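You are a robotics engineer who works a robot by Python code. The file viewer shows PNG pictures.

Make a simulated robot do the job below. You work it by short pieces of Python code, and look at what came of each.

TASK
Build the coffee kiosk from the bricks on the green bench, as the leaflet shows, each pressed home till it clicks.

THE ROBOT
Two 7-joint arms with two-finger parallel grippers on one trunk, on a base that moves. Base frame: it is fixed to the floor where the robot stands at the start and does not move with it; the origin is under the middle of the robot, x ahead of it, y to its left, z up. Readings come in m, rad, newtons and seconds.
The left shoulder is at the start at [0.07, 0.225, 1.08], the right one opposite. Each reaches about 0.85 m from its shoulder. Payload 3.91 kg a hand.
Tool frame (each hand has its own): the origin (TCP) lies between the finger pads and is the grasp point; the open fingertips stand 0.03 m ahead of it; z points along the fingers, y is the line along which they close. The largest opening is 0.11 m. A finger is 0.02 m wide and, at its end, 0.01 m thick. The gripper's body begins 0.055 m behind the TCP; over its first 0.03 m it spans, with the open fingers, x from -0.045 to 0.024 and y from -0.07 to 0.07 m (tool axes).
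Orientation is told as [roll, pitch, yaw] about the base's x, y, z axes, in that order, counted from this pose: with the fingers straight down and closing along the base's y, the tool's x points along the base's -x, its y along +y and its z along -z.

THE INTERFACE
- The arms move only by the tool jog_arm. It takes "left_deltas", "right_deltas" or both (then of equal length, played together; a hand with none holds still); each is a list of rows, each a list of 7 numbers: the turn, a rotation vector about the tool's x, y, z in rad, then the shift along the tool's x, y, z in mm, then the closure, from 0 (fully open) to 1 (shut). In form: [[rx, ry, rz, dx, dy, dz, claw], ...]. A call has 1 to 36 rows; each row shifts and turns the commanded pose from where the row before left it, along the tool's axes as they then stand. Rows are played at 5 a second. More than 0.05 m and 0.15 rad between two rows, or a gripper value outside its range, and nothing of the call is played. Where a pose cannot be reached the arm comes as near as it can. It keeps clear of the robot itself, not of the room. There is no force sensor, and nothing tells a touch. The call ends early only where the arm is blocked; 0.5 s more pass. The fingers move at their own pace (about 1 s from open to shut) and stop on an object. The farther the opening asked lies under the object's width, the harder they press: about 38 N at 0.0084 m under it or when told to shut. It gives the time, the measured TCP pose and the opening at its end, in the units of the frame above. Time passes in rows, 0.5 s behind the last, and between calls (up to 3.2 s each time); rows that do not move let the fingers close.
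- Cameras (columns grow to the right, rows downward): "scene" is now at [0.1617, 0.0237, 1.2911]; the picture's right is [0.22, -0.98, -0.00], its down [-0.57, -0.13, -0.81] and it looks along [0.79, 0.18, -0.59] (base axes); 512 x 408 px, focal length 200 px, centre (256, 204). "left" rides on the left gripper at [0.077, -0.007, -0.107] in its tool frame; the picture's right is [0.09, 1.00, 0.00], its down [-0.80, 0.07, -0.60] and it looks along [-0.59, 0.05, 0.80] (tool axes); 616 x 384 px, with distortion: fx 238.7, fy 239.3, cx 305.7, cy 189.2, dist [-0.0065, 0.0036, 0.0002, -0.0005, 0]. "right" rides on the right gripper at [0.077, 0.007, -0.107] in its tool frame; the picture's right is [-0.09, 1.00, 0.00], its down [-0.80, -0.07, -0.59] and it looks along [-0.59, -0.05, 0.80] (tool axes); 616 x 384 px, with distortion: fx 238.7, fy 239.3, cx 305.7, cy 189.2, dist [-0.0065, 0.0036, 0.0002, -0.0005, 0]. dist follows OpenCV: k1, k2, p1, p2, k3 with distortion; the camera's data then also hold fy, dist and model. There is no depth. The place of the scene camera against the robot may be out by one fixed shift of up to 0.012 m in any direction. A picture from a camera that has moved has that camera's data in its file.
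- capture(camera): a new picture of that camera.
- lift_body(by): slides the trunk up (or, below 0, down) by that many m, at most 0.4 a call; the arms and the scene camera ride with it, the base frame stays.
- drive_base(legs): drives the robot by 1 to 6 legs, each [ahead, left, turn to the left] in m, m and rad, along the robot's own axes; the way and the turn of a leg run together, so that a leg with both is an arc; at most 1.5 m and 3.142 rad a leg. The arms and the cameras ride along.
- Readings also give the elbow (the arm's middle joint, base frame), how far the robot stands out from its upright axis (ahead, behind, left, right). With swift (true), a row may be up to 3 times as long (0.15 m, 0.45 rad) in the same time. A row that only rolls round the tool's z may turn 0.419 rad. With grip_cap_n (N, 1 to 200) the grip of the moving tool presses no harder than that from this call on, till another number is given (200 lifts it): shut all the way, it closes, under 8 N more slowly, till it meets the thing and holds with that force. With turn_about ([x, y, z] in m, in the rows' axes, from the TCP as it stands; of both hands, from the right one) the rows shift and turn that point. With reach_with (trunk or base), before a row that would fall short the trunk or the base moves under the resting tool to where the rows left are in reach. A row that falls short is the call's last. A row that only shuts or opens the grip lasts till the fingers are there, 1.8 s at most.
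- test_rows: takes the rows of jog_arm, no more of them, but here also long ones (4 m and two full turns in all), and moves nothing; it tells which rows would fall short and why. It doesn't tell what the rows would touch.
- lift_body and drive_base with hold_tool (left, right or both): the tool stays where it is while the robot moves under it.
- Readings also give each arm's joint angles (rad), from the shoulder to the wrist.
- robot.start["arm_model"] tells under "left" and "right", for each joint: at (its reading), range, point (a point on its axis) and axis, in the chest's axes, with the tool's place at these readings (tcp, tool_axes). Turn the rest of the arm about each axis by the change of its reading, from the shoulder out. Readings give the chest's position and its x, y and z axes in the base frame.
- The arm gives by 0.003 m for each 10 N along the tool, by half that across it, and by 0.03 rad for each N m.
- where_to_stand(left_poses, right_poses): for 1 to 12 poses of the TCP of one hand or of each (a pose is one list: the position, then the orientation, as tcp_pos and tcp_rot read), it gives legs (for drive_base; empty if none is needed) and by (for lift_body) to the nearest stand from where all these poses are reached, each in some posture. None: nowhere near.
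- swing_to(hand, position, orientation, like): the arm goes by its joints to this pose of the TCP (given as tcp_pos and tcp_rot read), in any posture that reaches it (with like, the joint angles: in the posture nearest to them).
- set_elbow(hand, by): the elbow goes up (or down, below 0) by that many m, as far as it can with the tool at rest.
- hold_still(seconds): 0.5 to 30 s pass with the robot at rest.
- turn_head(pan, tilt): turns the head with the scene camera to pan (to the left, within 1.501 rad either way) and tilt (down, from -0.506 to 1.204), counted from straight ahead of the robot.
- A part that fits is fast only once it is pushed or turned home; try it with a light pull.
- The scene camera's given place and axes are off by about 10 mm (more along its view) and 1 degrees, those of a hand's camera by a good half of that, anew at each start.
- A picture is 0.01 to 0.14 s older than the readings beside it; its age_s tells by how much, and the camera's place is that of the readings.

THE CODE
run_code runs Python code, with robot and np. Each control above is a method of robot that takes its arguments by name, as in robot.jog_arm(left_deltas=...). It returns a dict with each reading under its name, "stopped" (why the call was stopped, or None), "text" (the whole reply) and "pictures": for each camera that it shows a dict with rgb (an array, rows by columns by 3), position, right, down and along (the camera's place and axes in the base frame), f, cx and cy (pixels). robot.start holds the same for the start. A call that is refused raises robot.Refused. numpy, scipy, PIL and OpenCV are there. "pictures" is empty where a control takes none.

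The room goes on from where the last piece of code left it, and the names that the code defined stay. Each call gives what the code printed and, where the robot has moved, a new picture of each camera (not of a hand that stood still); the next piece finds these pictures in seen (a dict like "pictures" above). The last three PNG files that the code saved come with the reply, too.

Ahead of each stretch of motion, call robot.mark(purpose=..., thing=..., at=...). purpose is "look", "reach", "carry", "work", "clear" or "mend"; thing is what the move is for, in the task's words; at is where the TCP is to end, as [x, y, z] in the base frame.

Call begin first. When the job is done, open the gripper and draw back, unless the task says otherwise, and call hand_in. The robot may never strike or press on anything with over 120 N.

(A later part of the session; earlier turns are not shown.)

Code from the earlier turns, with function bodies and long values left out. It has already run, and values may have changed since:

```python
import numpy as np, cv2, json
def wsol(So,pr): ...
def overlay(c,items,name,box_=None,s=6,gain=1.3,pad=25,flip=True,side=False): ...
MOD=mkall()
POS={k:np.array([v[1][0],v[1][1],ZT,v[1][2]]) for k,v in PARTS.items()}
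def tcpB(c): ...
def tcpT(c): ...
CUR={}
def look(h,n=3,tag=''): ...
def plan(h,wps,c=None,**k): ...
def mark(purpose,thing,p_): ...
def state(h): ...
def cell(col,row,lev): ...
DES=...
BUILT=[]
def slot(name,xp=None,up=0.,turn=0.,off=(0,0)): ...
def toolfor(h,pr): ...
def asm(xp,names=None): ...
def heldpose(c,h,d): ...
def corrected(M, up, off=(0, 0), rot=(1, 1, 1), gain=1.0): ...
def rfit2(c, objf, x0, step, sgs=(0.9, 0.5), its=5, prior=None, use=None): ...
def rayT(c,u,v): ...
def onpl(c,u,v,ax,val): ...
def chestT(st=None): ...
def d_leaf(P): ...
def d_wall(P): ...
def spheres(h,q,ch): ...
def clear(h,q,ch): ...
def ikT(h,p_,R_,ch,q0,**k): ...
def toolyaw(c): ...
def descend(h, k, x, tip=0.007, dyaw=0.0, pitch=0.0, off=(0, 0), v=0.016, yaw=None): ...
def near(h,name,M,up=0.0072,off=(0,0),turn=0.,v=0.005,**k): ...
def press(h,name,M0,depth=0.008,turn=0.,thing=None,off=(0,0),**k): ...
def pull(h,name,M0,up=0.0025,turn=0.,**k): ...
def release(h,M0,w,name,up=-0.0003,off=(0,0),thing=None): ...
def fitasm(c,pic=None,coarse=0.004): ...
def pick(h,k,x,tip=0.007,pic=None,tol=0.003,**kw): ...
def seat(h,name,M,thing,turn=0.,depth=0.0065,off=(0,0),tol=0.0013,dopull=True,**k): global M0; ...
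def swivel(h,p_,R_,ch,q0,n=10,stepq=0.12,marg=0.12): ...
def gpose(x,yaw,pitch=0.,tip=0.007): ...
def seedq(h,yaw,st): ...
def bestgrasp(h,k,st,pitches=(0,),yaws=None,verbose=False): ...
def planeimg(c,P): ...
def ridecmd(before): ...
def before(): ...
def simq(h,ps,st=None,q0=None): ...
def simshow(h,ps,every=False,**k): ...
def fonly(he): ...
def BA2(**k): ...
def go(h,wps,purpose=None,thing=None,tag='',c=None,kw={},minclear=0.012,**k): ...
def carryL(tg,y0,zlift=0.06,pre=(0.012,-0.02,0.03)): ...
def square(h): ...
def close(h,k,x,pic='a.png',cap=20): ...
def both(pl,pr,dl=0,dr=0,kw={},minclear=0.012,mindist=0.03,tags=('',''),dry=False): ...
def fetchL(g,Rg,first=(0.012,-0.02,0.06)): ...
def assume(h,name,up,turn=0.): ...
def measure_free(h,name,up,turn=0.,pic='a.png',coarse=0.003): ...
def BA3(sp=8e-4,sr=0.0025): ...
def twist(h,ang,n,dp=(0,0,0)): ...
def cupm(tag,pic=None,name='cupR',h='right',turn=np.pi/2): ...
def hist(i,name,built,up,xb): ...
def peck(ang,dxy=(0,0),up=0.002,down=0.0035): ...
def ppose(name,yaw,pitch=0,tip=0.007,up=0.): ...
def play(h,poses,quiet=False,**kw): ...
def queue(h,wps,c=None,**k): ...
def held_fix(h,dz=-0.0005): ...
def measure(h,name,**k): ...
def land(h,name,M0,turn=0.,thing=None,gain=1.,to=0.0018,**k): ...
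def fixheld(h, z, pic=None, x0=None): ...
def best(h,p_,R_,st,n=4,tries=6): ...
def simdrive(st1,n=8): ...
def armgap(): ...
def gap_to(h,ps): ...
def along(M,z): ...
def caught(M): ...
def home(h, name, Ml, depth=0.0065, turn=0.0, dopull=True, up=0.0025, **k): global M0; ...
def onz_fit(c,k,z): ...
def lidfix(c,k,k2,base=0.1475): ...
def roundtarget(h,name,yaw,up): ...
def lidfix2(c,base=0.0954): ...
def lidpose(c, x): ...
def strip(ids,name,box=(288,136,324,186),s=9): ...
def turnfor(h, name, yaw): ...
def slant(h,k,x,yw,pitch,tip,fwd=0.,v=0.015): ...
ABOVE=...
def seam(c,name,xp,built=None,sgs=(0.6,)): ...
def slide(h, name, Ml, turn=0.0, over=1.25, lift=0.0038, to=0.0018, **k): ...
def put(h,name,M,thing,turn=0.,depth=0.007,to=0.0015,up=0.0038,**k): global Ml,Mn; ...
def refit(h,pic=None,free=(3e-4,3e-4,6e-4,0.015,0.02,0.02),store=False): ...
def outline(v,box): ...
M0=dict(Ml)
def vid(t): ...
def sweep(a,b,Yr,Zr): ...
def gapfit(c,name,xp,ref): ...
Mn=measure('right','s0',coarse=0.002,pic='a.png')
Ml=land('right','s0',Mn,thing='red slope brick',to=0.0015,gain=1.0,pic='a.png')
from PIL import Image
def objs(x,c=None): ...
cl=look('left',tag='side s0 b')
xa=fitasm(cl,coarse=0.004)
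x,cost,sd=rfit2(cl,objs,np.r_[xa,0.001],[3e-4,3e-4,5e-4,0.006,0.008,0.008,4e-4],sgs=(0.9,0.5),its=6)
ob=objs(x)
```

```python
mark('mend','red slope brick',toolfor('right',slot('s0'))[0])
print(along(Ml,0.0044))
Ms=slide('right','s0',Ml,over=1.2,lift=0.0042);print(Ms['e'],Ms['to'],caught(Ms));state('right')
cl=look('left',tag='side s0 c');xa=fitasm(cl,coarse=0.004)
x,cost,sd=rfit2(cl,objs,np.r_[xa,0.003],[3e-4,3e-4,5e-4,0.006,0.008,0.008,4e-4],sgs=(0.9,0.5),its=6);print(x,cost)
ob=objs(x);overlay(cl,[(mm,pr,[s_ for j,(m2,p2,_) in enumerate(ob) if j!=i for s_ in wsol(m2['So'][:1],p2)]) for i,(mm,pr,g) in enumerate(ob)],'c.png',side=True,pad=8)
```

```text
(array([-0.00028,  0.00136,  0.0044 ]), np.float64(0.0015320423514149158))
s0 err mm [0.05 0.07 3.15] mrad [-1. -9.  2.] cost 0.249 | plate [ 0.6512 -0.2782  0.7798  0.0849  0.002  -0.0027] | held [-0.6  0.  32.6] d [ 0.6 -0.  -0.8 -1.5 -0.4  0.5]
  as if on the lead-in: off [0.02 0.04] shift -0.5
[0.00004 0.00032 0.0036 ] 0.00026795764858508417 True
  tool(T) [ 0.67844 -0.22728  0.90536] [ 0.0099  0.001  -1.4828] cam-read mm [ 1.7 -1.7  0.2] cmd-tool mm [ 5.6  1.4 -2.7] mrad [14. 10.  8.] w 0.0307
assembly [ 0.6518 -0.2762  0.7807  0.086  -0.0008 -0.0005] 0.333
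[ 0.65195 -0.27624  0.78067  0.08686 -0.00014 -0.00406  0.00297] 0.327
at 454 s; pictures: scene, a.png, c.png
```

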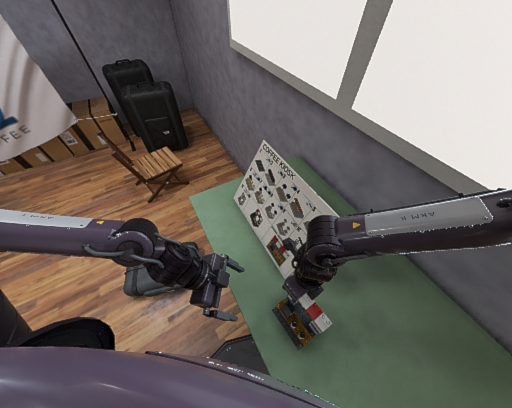

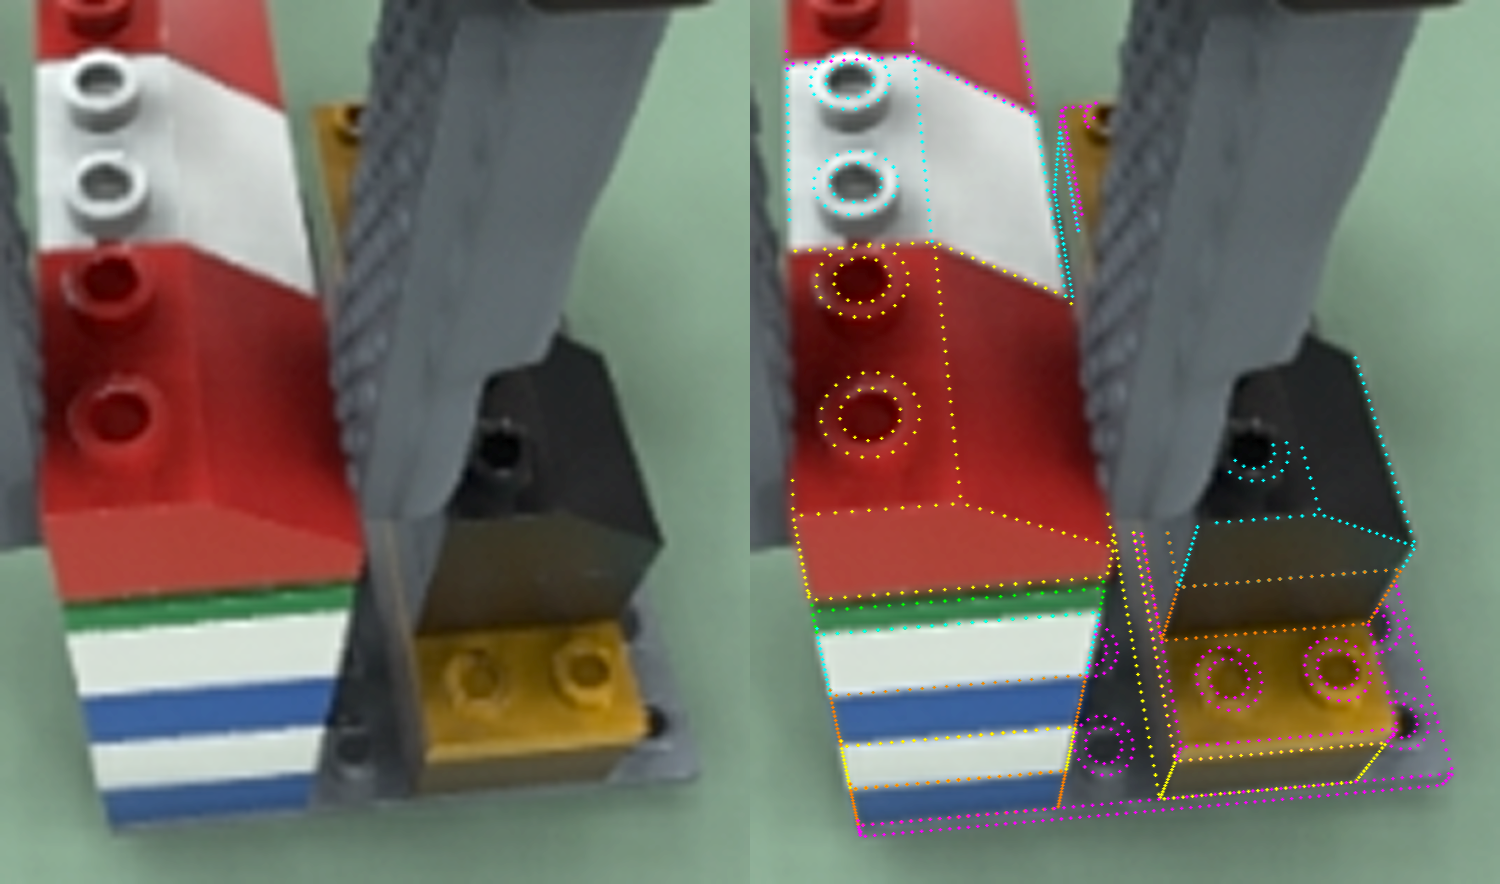

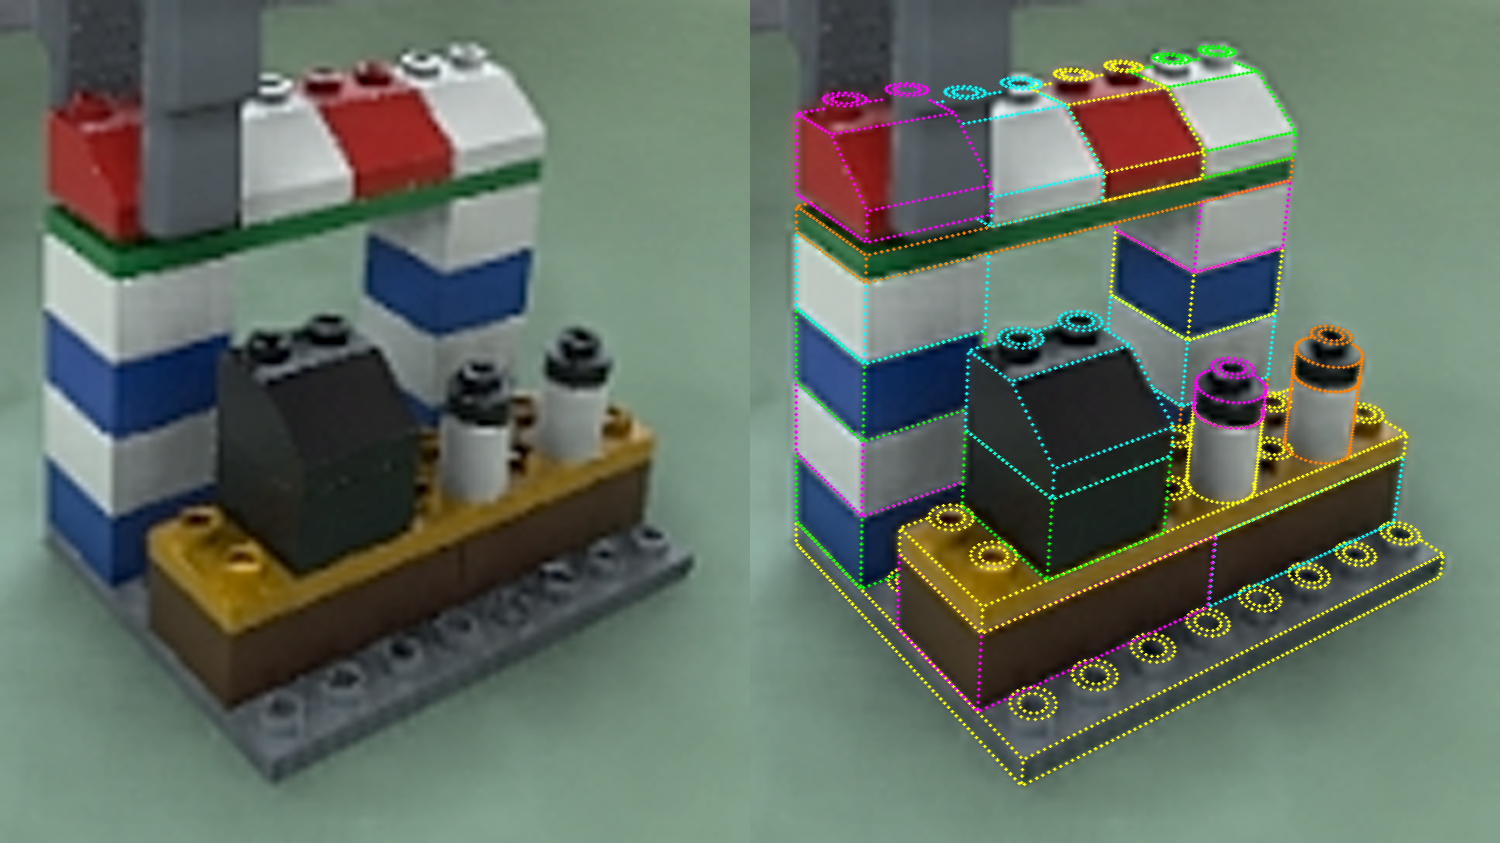

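```python
mark('work','red slope brick',toolfor('right',slot('s0'))[0])
try:
    M=home('right','s0',Ms,depth=0.008,up=0.0035)
except RuntimeError as e: print('ERR',e)
state('right')
cl=look('left',tag='side s0 d');xa=fitasm(cl,coarse=0.004)
x,cost,sd=rfit2(cl,objs,np.r_[xa,0.001],[3e-4,3e-4,5e-4,0.006,0.008,0.008,4e-4],sgs=(0.9,0.5),its=6);print(x,cost)
ob=objs(x);overlay(cl,[(mm,pr,[s_ for j,(m2,p2,_) in enumerate(ob) if j!=i for s_ in wsol(m2['So'][:1],p2)]) for i,(mm,pr,g) in enumerate(ob)],'c.png',side=True,pad=8)
```

```text
s0 err mm [-0.14 -0.03  0.06] mrad [ 1. -9.  0.] cost 0.251 | plate [ 0.6506 -0.2773  0.7788  0.0885  0.0027 -0.0027] | held [-0.3 -0.  31.7] d [ 0.3 -0.1 -0.9  0.2  0.2 -1.4]
  dropped mm 3.09 off [-0.16 -0.07]
s0 err mm [-0.06 -0.    0.07] mrad [-7. -3. -1.] cost 0.241 | plate [ 0.6502 -0.2776  0.7828  0.0901  0.0103 -0.0093] | held [-0.3 -0.  31.7] d [ 0.   0.  -0.   0.2  0.  -0.6]
  hand rose mm 4.1 4.6
  tool(T) [ 0.67656 -0.22775  0.90494] [ 0.0106  0.0051 -1.4809] cam-read mm [-0.4 -1.7  0. ] cmd-tool mm [7.5 1.9 1.4] mrad [10. 11.  6.] w 0.0307
assembly [ 0.6514 -0.2778  0.7841  0.0833  0.0001 -0.0018] 0.365
[ 0.65155 -0.27748  0.7843   0.08691  0.00229 -0.00999  0.0033 ] 0.359
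at 456 s; pictures: scene, a.png, b.png, c.png
```

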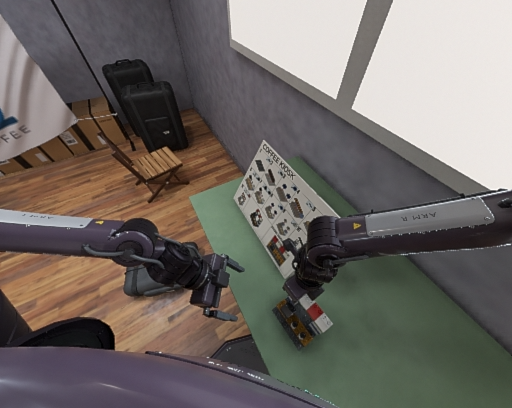

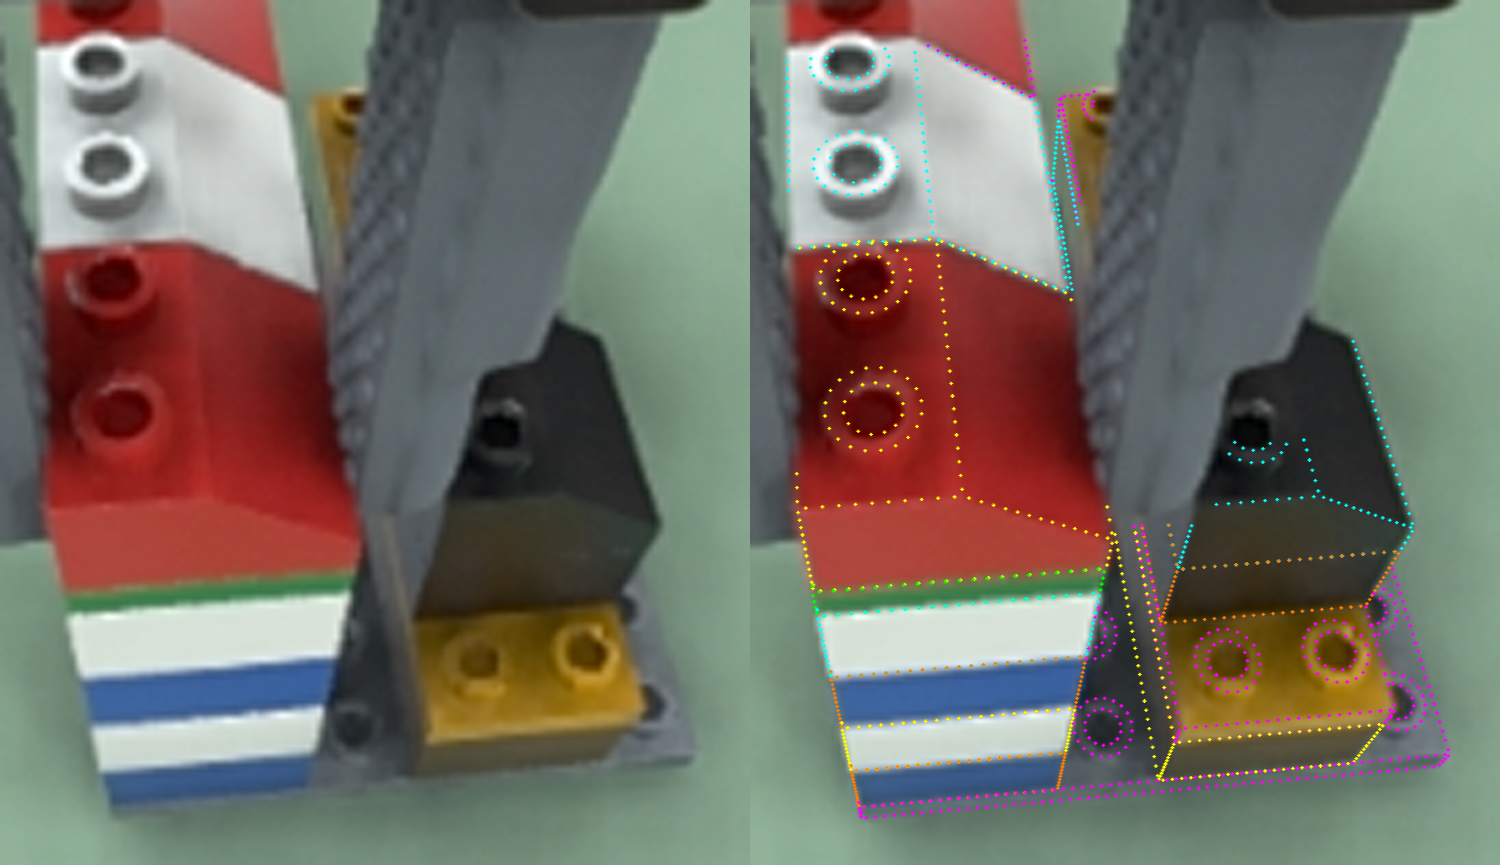

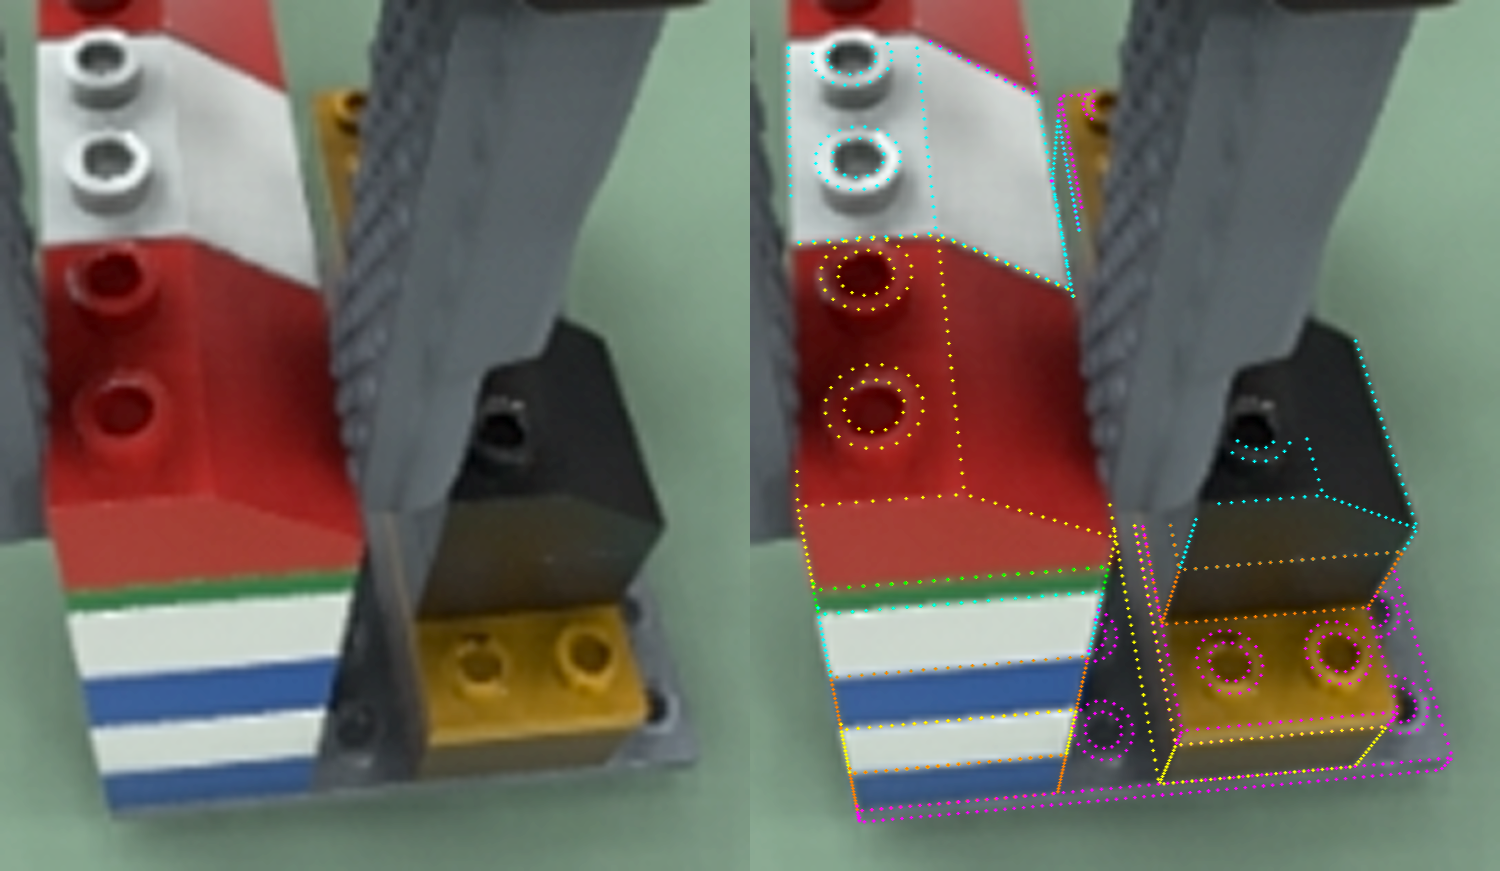

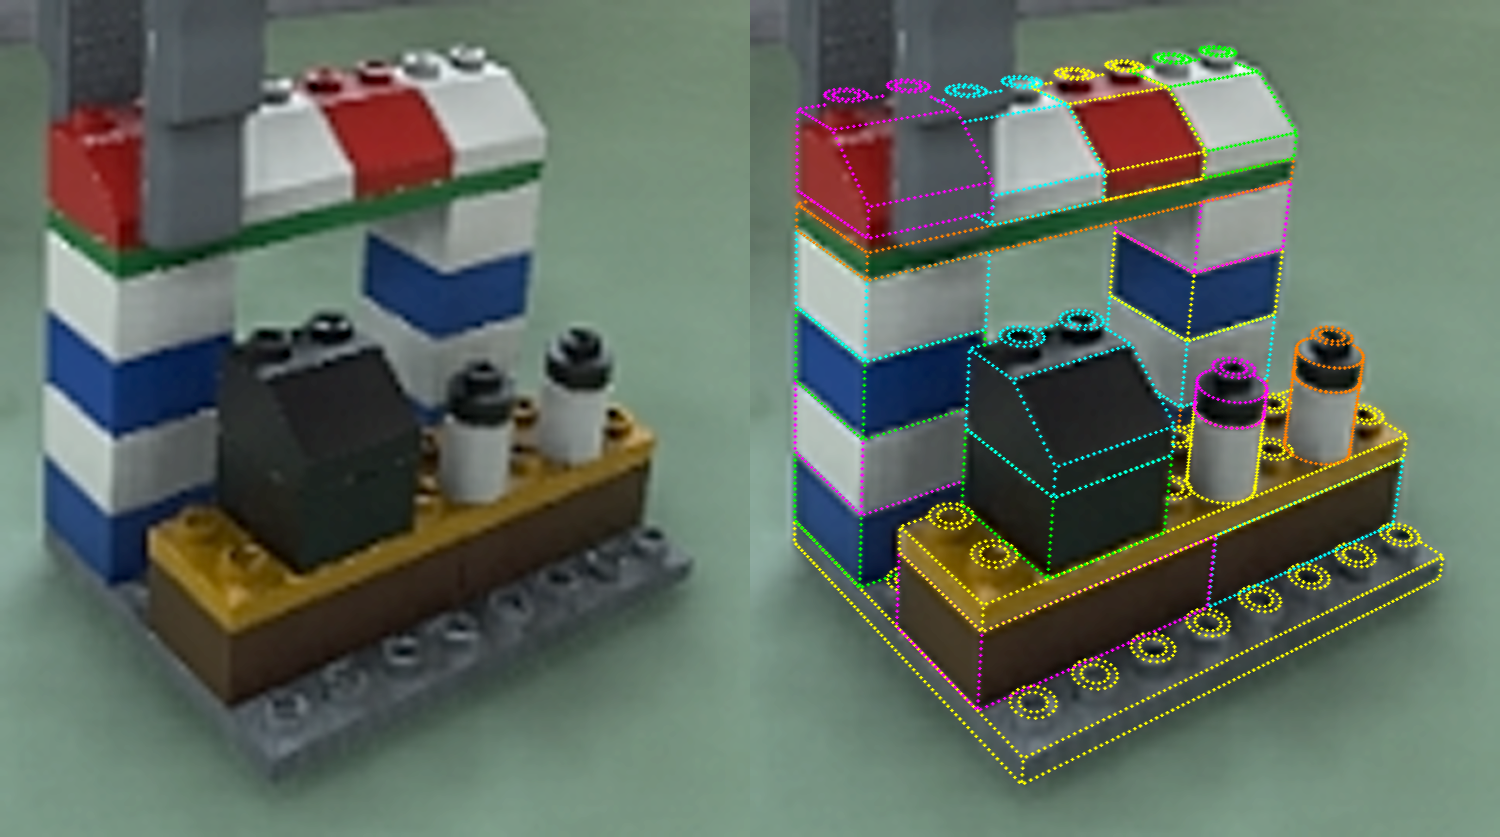

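```python
release('right',M0,0.043,'s0',up=-0.0003,thing='red slope brick')
tp,tR=tcpT(CUR['right']);wp=[(tp+[0,0,0.055],tR),(np.array([0.67,-0.30,1.035]),tR)]
ps=plan('right',wp,c=0.,cfrac=(0.35,1),v=0.04,blend=0.025);assert gap_to('right',ps)>0.04
go('right',wp,'clear','coffee kiosk',tag='end',c=0.,cfrac=(0.35,1),v=0.04,blend=0.025)
cl=look('left',tag='final');xa=fitasm(cl,pic='a.png',coarse=0.004)
xb=fitasm(CUR['right'],pic='b.png',coarse=0.006)
```

```text
released s0 w 0.0425 t 458.3
arm to arm 0.104
sim rows 6 max err 0.0 leaflet (np.float64(0.054), 'body') row 0 wall (np.float64(0.21), 'upper') row 5 end q [ 1.97  0.55 -2.06  2.42 -1.13  0.01 -0.68]
end rows 6 t 459.9 q [ 1.96  0.5  -2.06  2.42 -1.13  0.   -0.63] clear 0.158 body 0.212 upper
  tool(T) [ 0.66965 -0.29936  1.03462] [ 0.0067  0.0031 -1.4824] cam-read mm [ 1.4 -2.2 -2.2] cmd-tool mm [ 5.2 -0.1  0.4] mrad [12.  7.  7.] w 0.1094
assembly [ 0.6516 -0.278   0.7808  0.0849 -0.0016 -0.0002] 0.3
assembly [ 0.6511 -0.2774  0.7799  0.0882 -0.0004 -0.002 ] 0.295
at 460 s; pictures: scene, right, a.png, b.png
```

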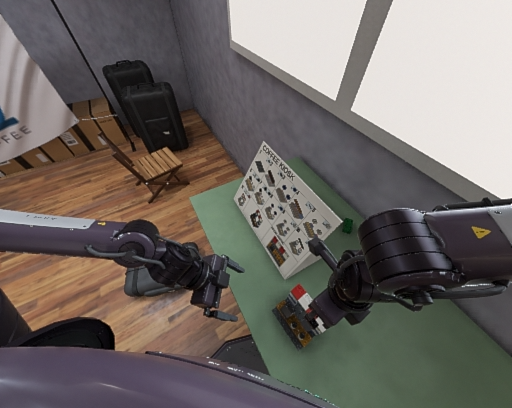

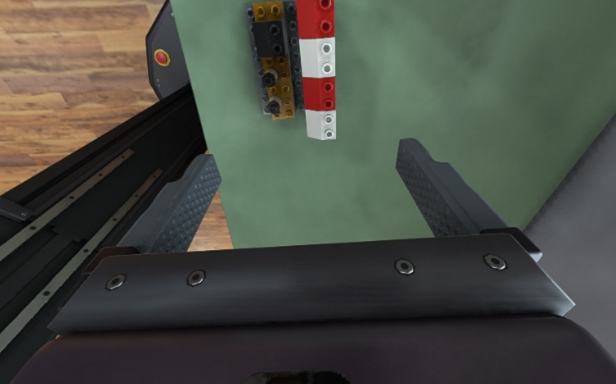

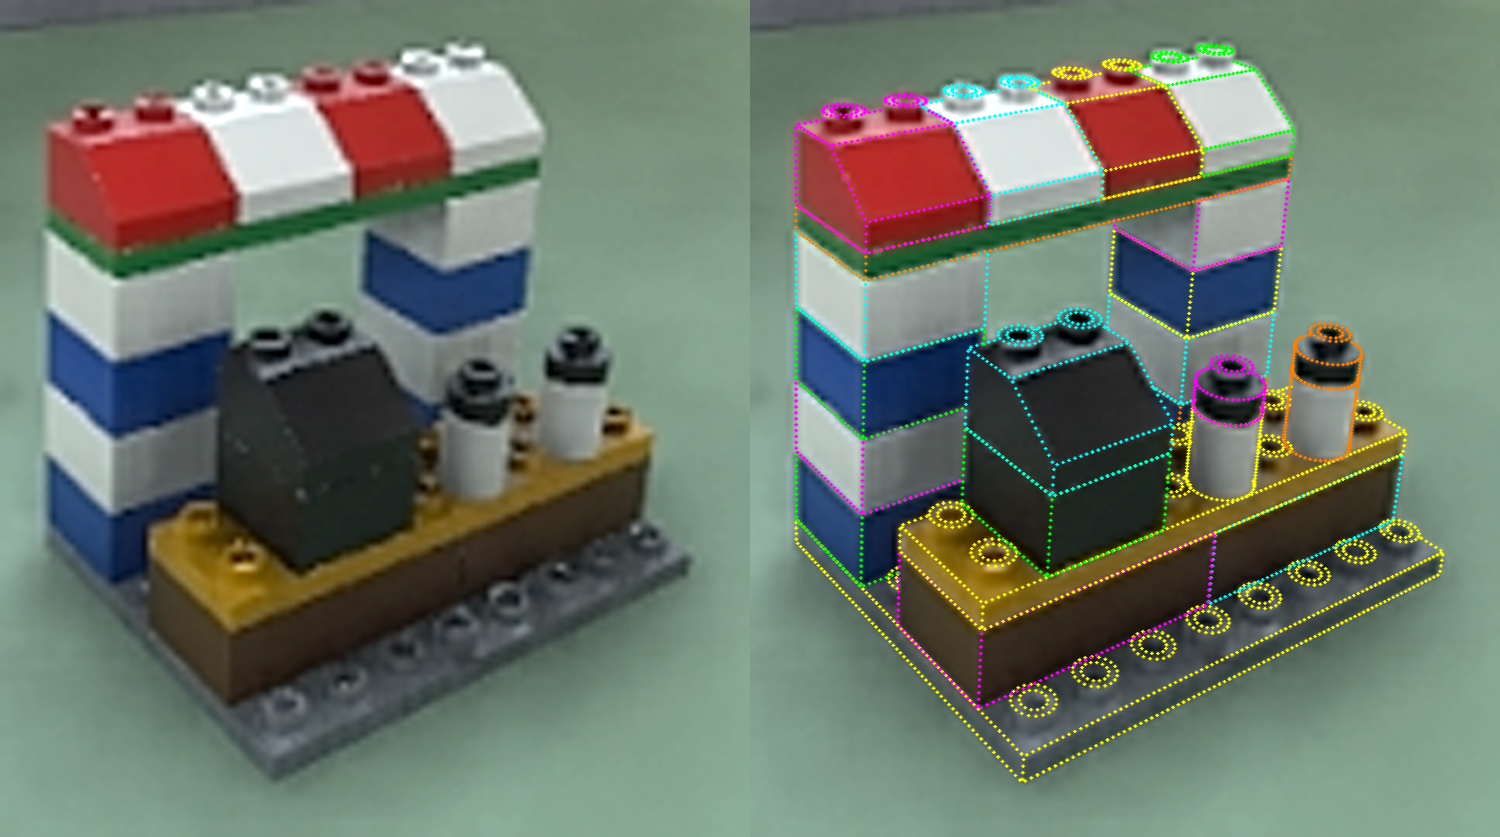

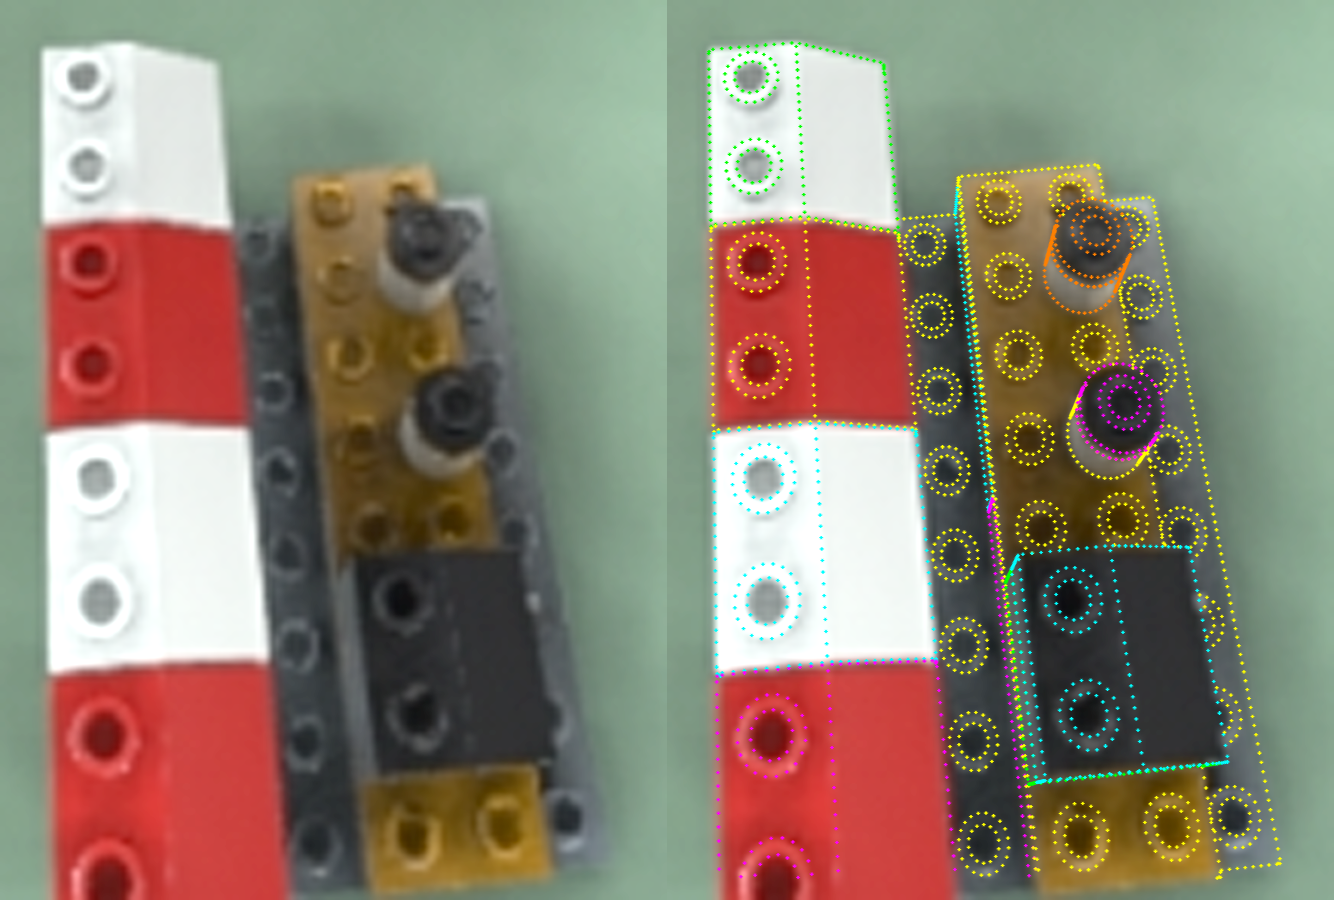

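```python
cl=CUR['left']
for n in BUILT:
    try:
        g1=gapfit(cl,n,xa,[b for b in BUILT if b!=n])
        print(n,g1)
    except Exception as e: print(n,'ERR',e)
im=Image.fromarray(cl['rgb']).rotate(180);W_,H_=im.size
a=im.crop((0,140,250,330)).resize((1250,950),Image.LANCZOS);a.save('a.png')
sc=robot.capture(camera='scene')['pictures']['scene'];Image.fromarray(sc['rgb']).crop((200,120,460,380)).resize((1040,1040),Image.LANCZOS).save('b.png')
print(POS['base'],POS['g24'],POS['r22'])
```

```text
brownR (-2.55, 0.298)
brownL (-4.85, 0.298)
blueR1 (-0.1, 0.298)
blueL1 (-3.87, 0.298)
orange (0.07, 0.299)
whiteR1 (1.48, 0.298)
whiteL1 (-3.41, 0.298)
cupR (0.18, 0.298)
k22 (-0.57, 0.298)
cupL (0.92, 0.299)
ks (-0.28, 0.294)
lidL (0.26, 0.296)
lidR (-0.52, 0.297)
blueL2 (-0.05, 0.297)
blueR2 (0.16, 0.296)
whiteL2 (3.29, 0.298)
whiteR2 (2.59, 0.294)
green (0.36, 0.296)
s3 (0.01, 0.296)
s2 (-0.06, 0.297)
s1 (-0.15, 0.295)
s0 (-0.16, 0.299)
[ 0.65062 -0.27731  0.77878  0.08846] [ 1.04416 -0.10766  0.77924  0.65436] [ 1.00496  0.05237  0.77924 -0.23946]
at 460 s; pictures: a.png, b.png
```

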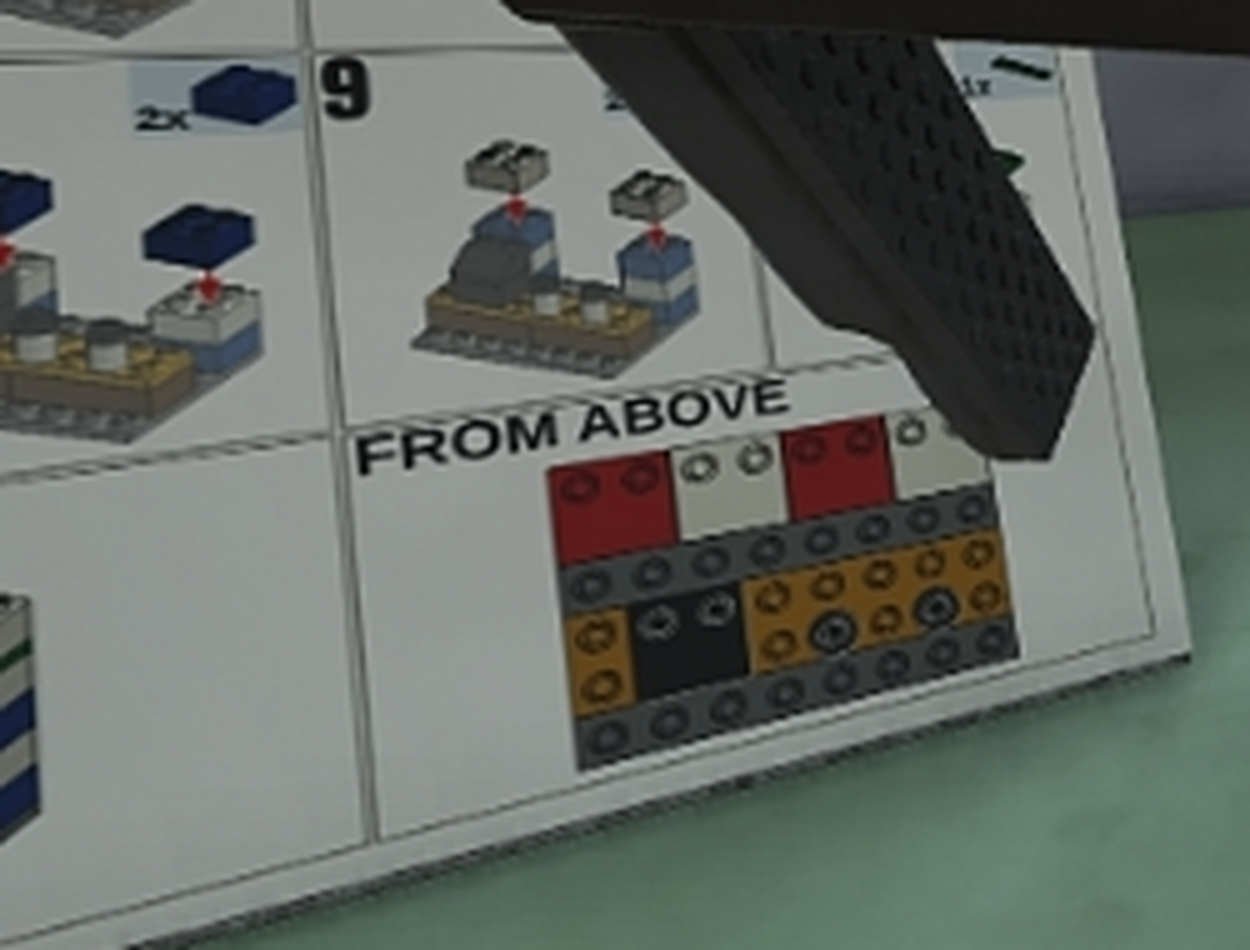

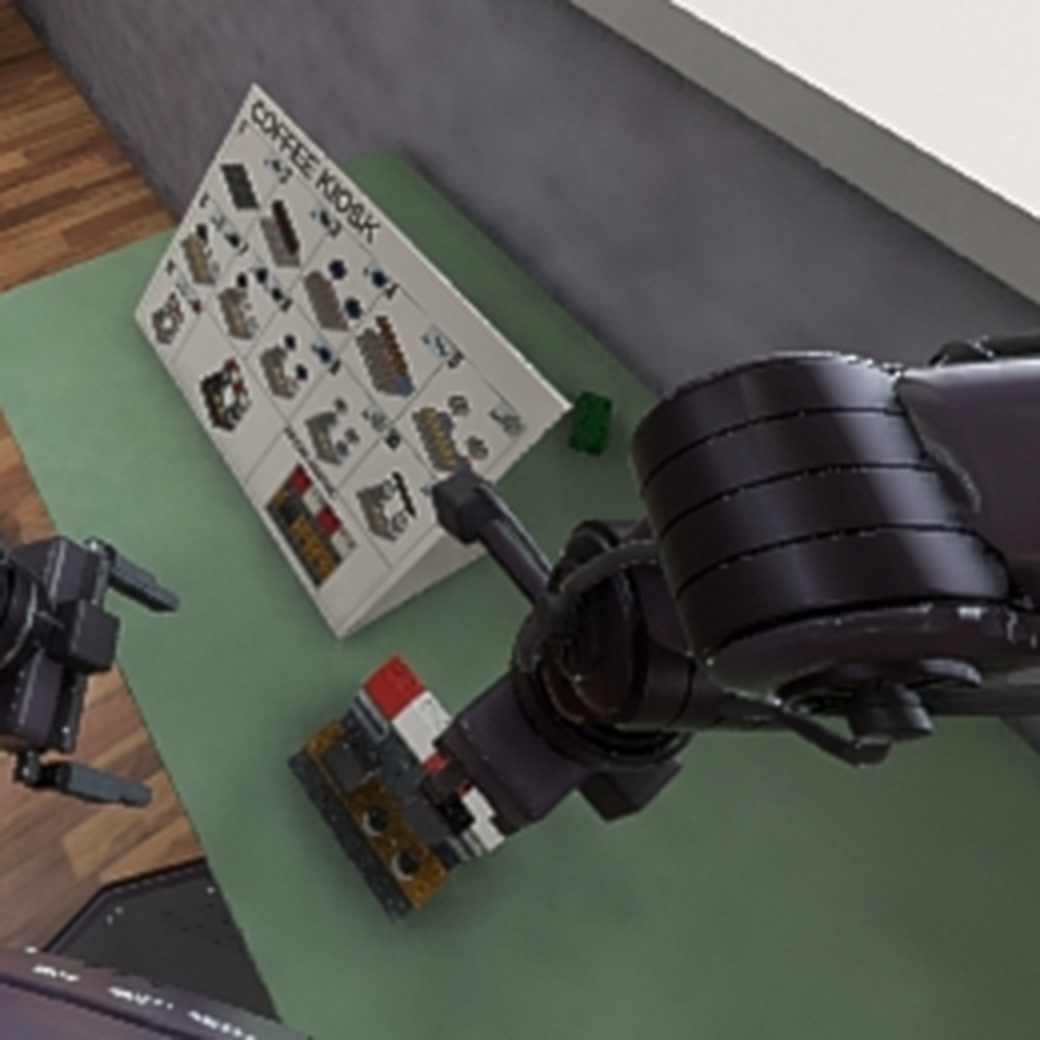

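```python
def seam2(c,names,xp):
    up=[n for n in BUILT if any(n==k or n in ABOVE.get(k,[]) for k in names)];lo=[n for n in BUILT if n not in up]
    def objs(x,c=None):
        o=asm(x[:6],lo)
        for n in up: o.append((MOD[DES[n][0]],slot(n,x[:6],up=x[6]),DES[n][3]+8))
        return o
    x,cost,sd=rfit2(c,objs,np.r_[xp,0],[3e-4,3e-4,5e-4,0.006,0.008,0.008,3e-4],sgs=(0.6,),its=5);return round(float(x[6])*1000,2),up
for names in (['brownR','brownL'],['orange'],['k22'],['cupL','cupR'],['blueL1','blueR1'],['whiteL1','whiteR1'],['blueL2','blueR2'],['whiteL2','whiteR2'],['green']):
    print(names,*seam2(cl,names,xa))
```

```text
['brownR', 'brownL'] -2.24 ['brownR', 'brownL']
['orange'] -0.01 ['orange', 'cupR', 'k22', 'cupL', 'ks', 'lidL', 'lidR']
['k22'] -0.22 ['k22', 'ks']
['cupL', 'cupR'] 0.4 ['cupR', 'cupL', 'lidL', 'lidR']
['blueL1', 'blueR1'] 0.07 ['blueR1', 'blueL1', 'whiteR1', 'whiteL1', 'blueL2', 'blueR2', 'whiteL2', 'whiteR2']
['whiteL1', 'whiteR1'] 0.13 ['whiteR1', 'whiteL1', 'blueL2', 'blueR2', 'whiteL2', 'whiteR2']
['blueL2', 'blueR2'] 0.22 ['blueL2', 'blueR2', 'whiteL2', 'whiteR2']
['whiteL2', 'whiteR2'] 1.07 ['whiteL2', 'whiteR2']
['green'] 0.22 ['green', 's3', 's2', 's1', 's0']
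at 460 s; pictures: none, as the robot has not moved
```

Request:
hand_in()

```text
Handed in.
```

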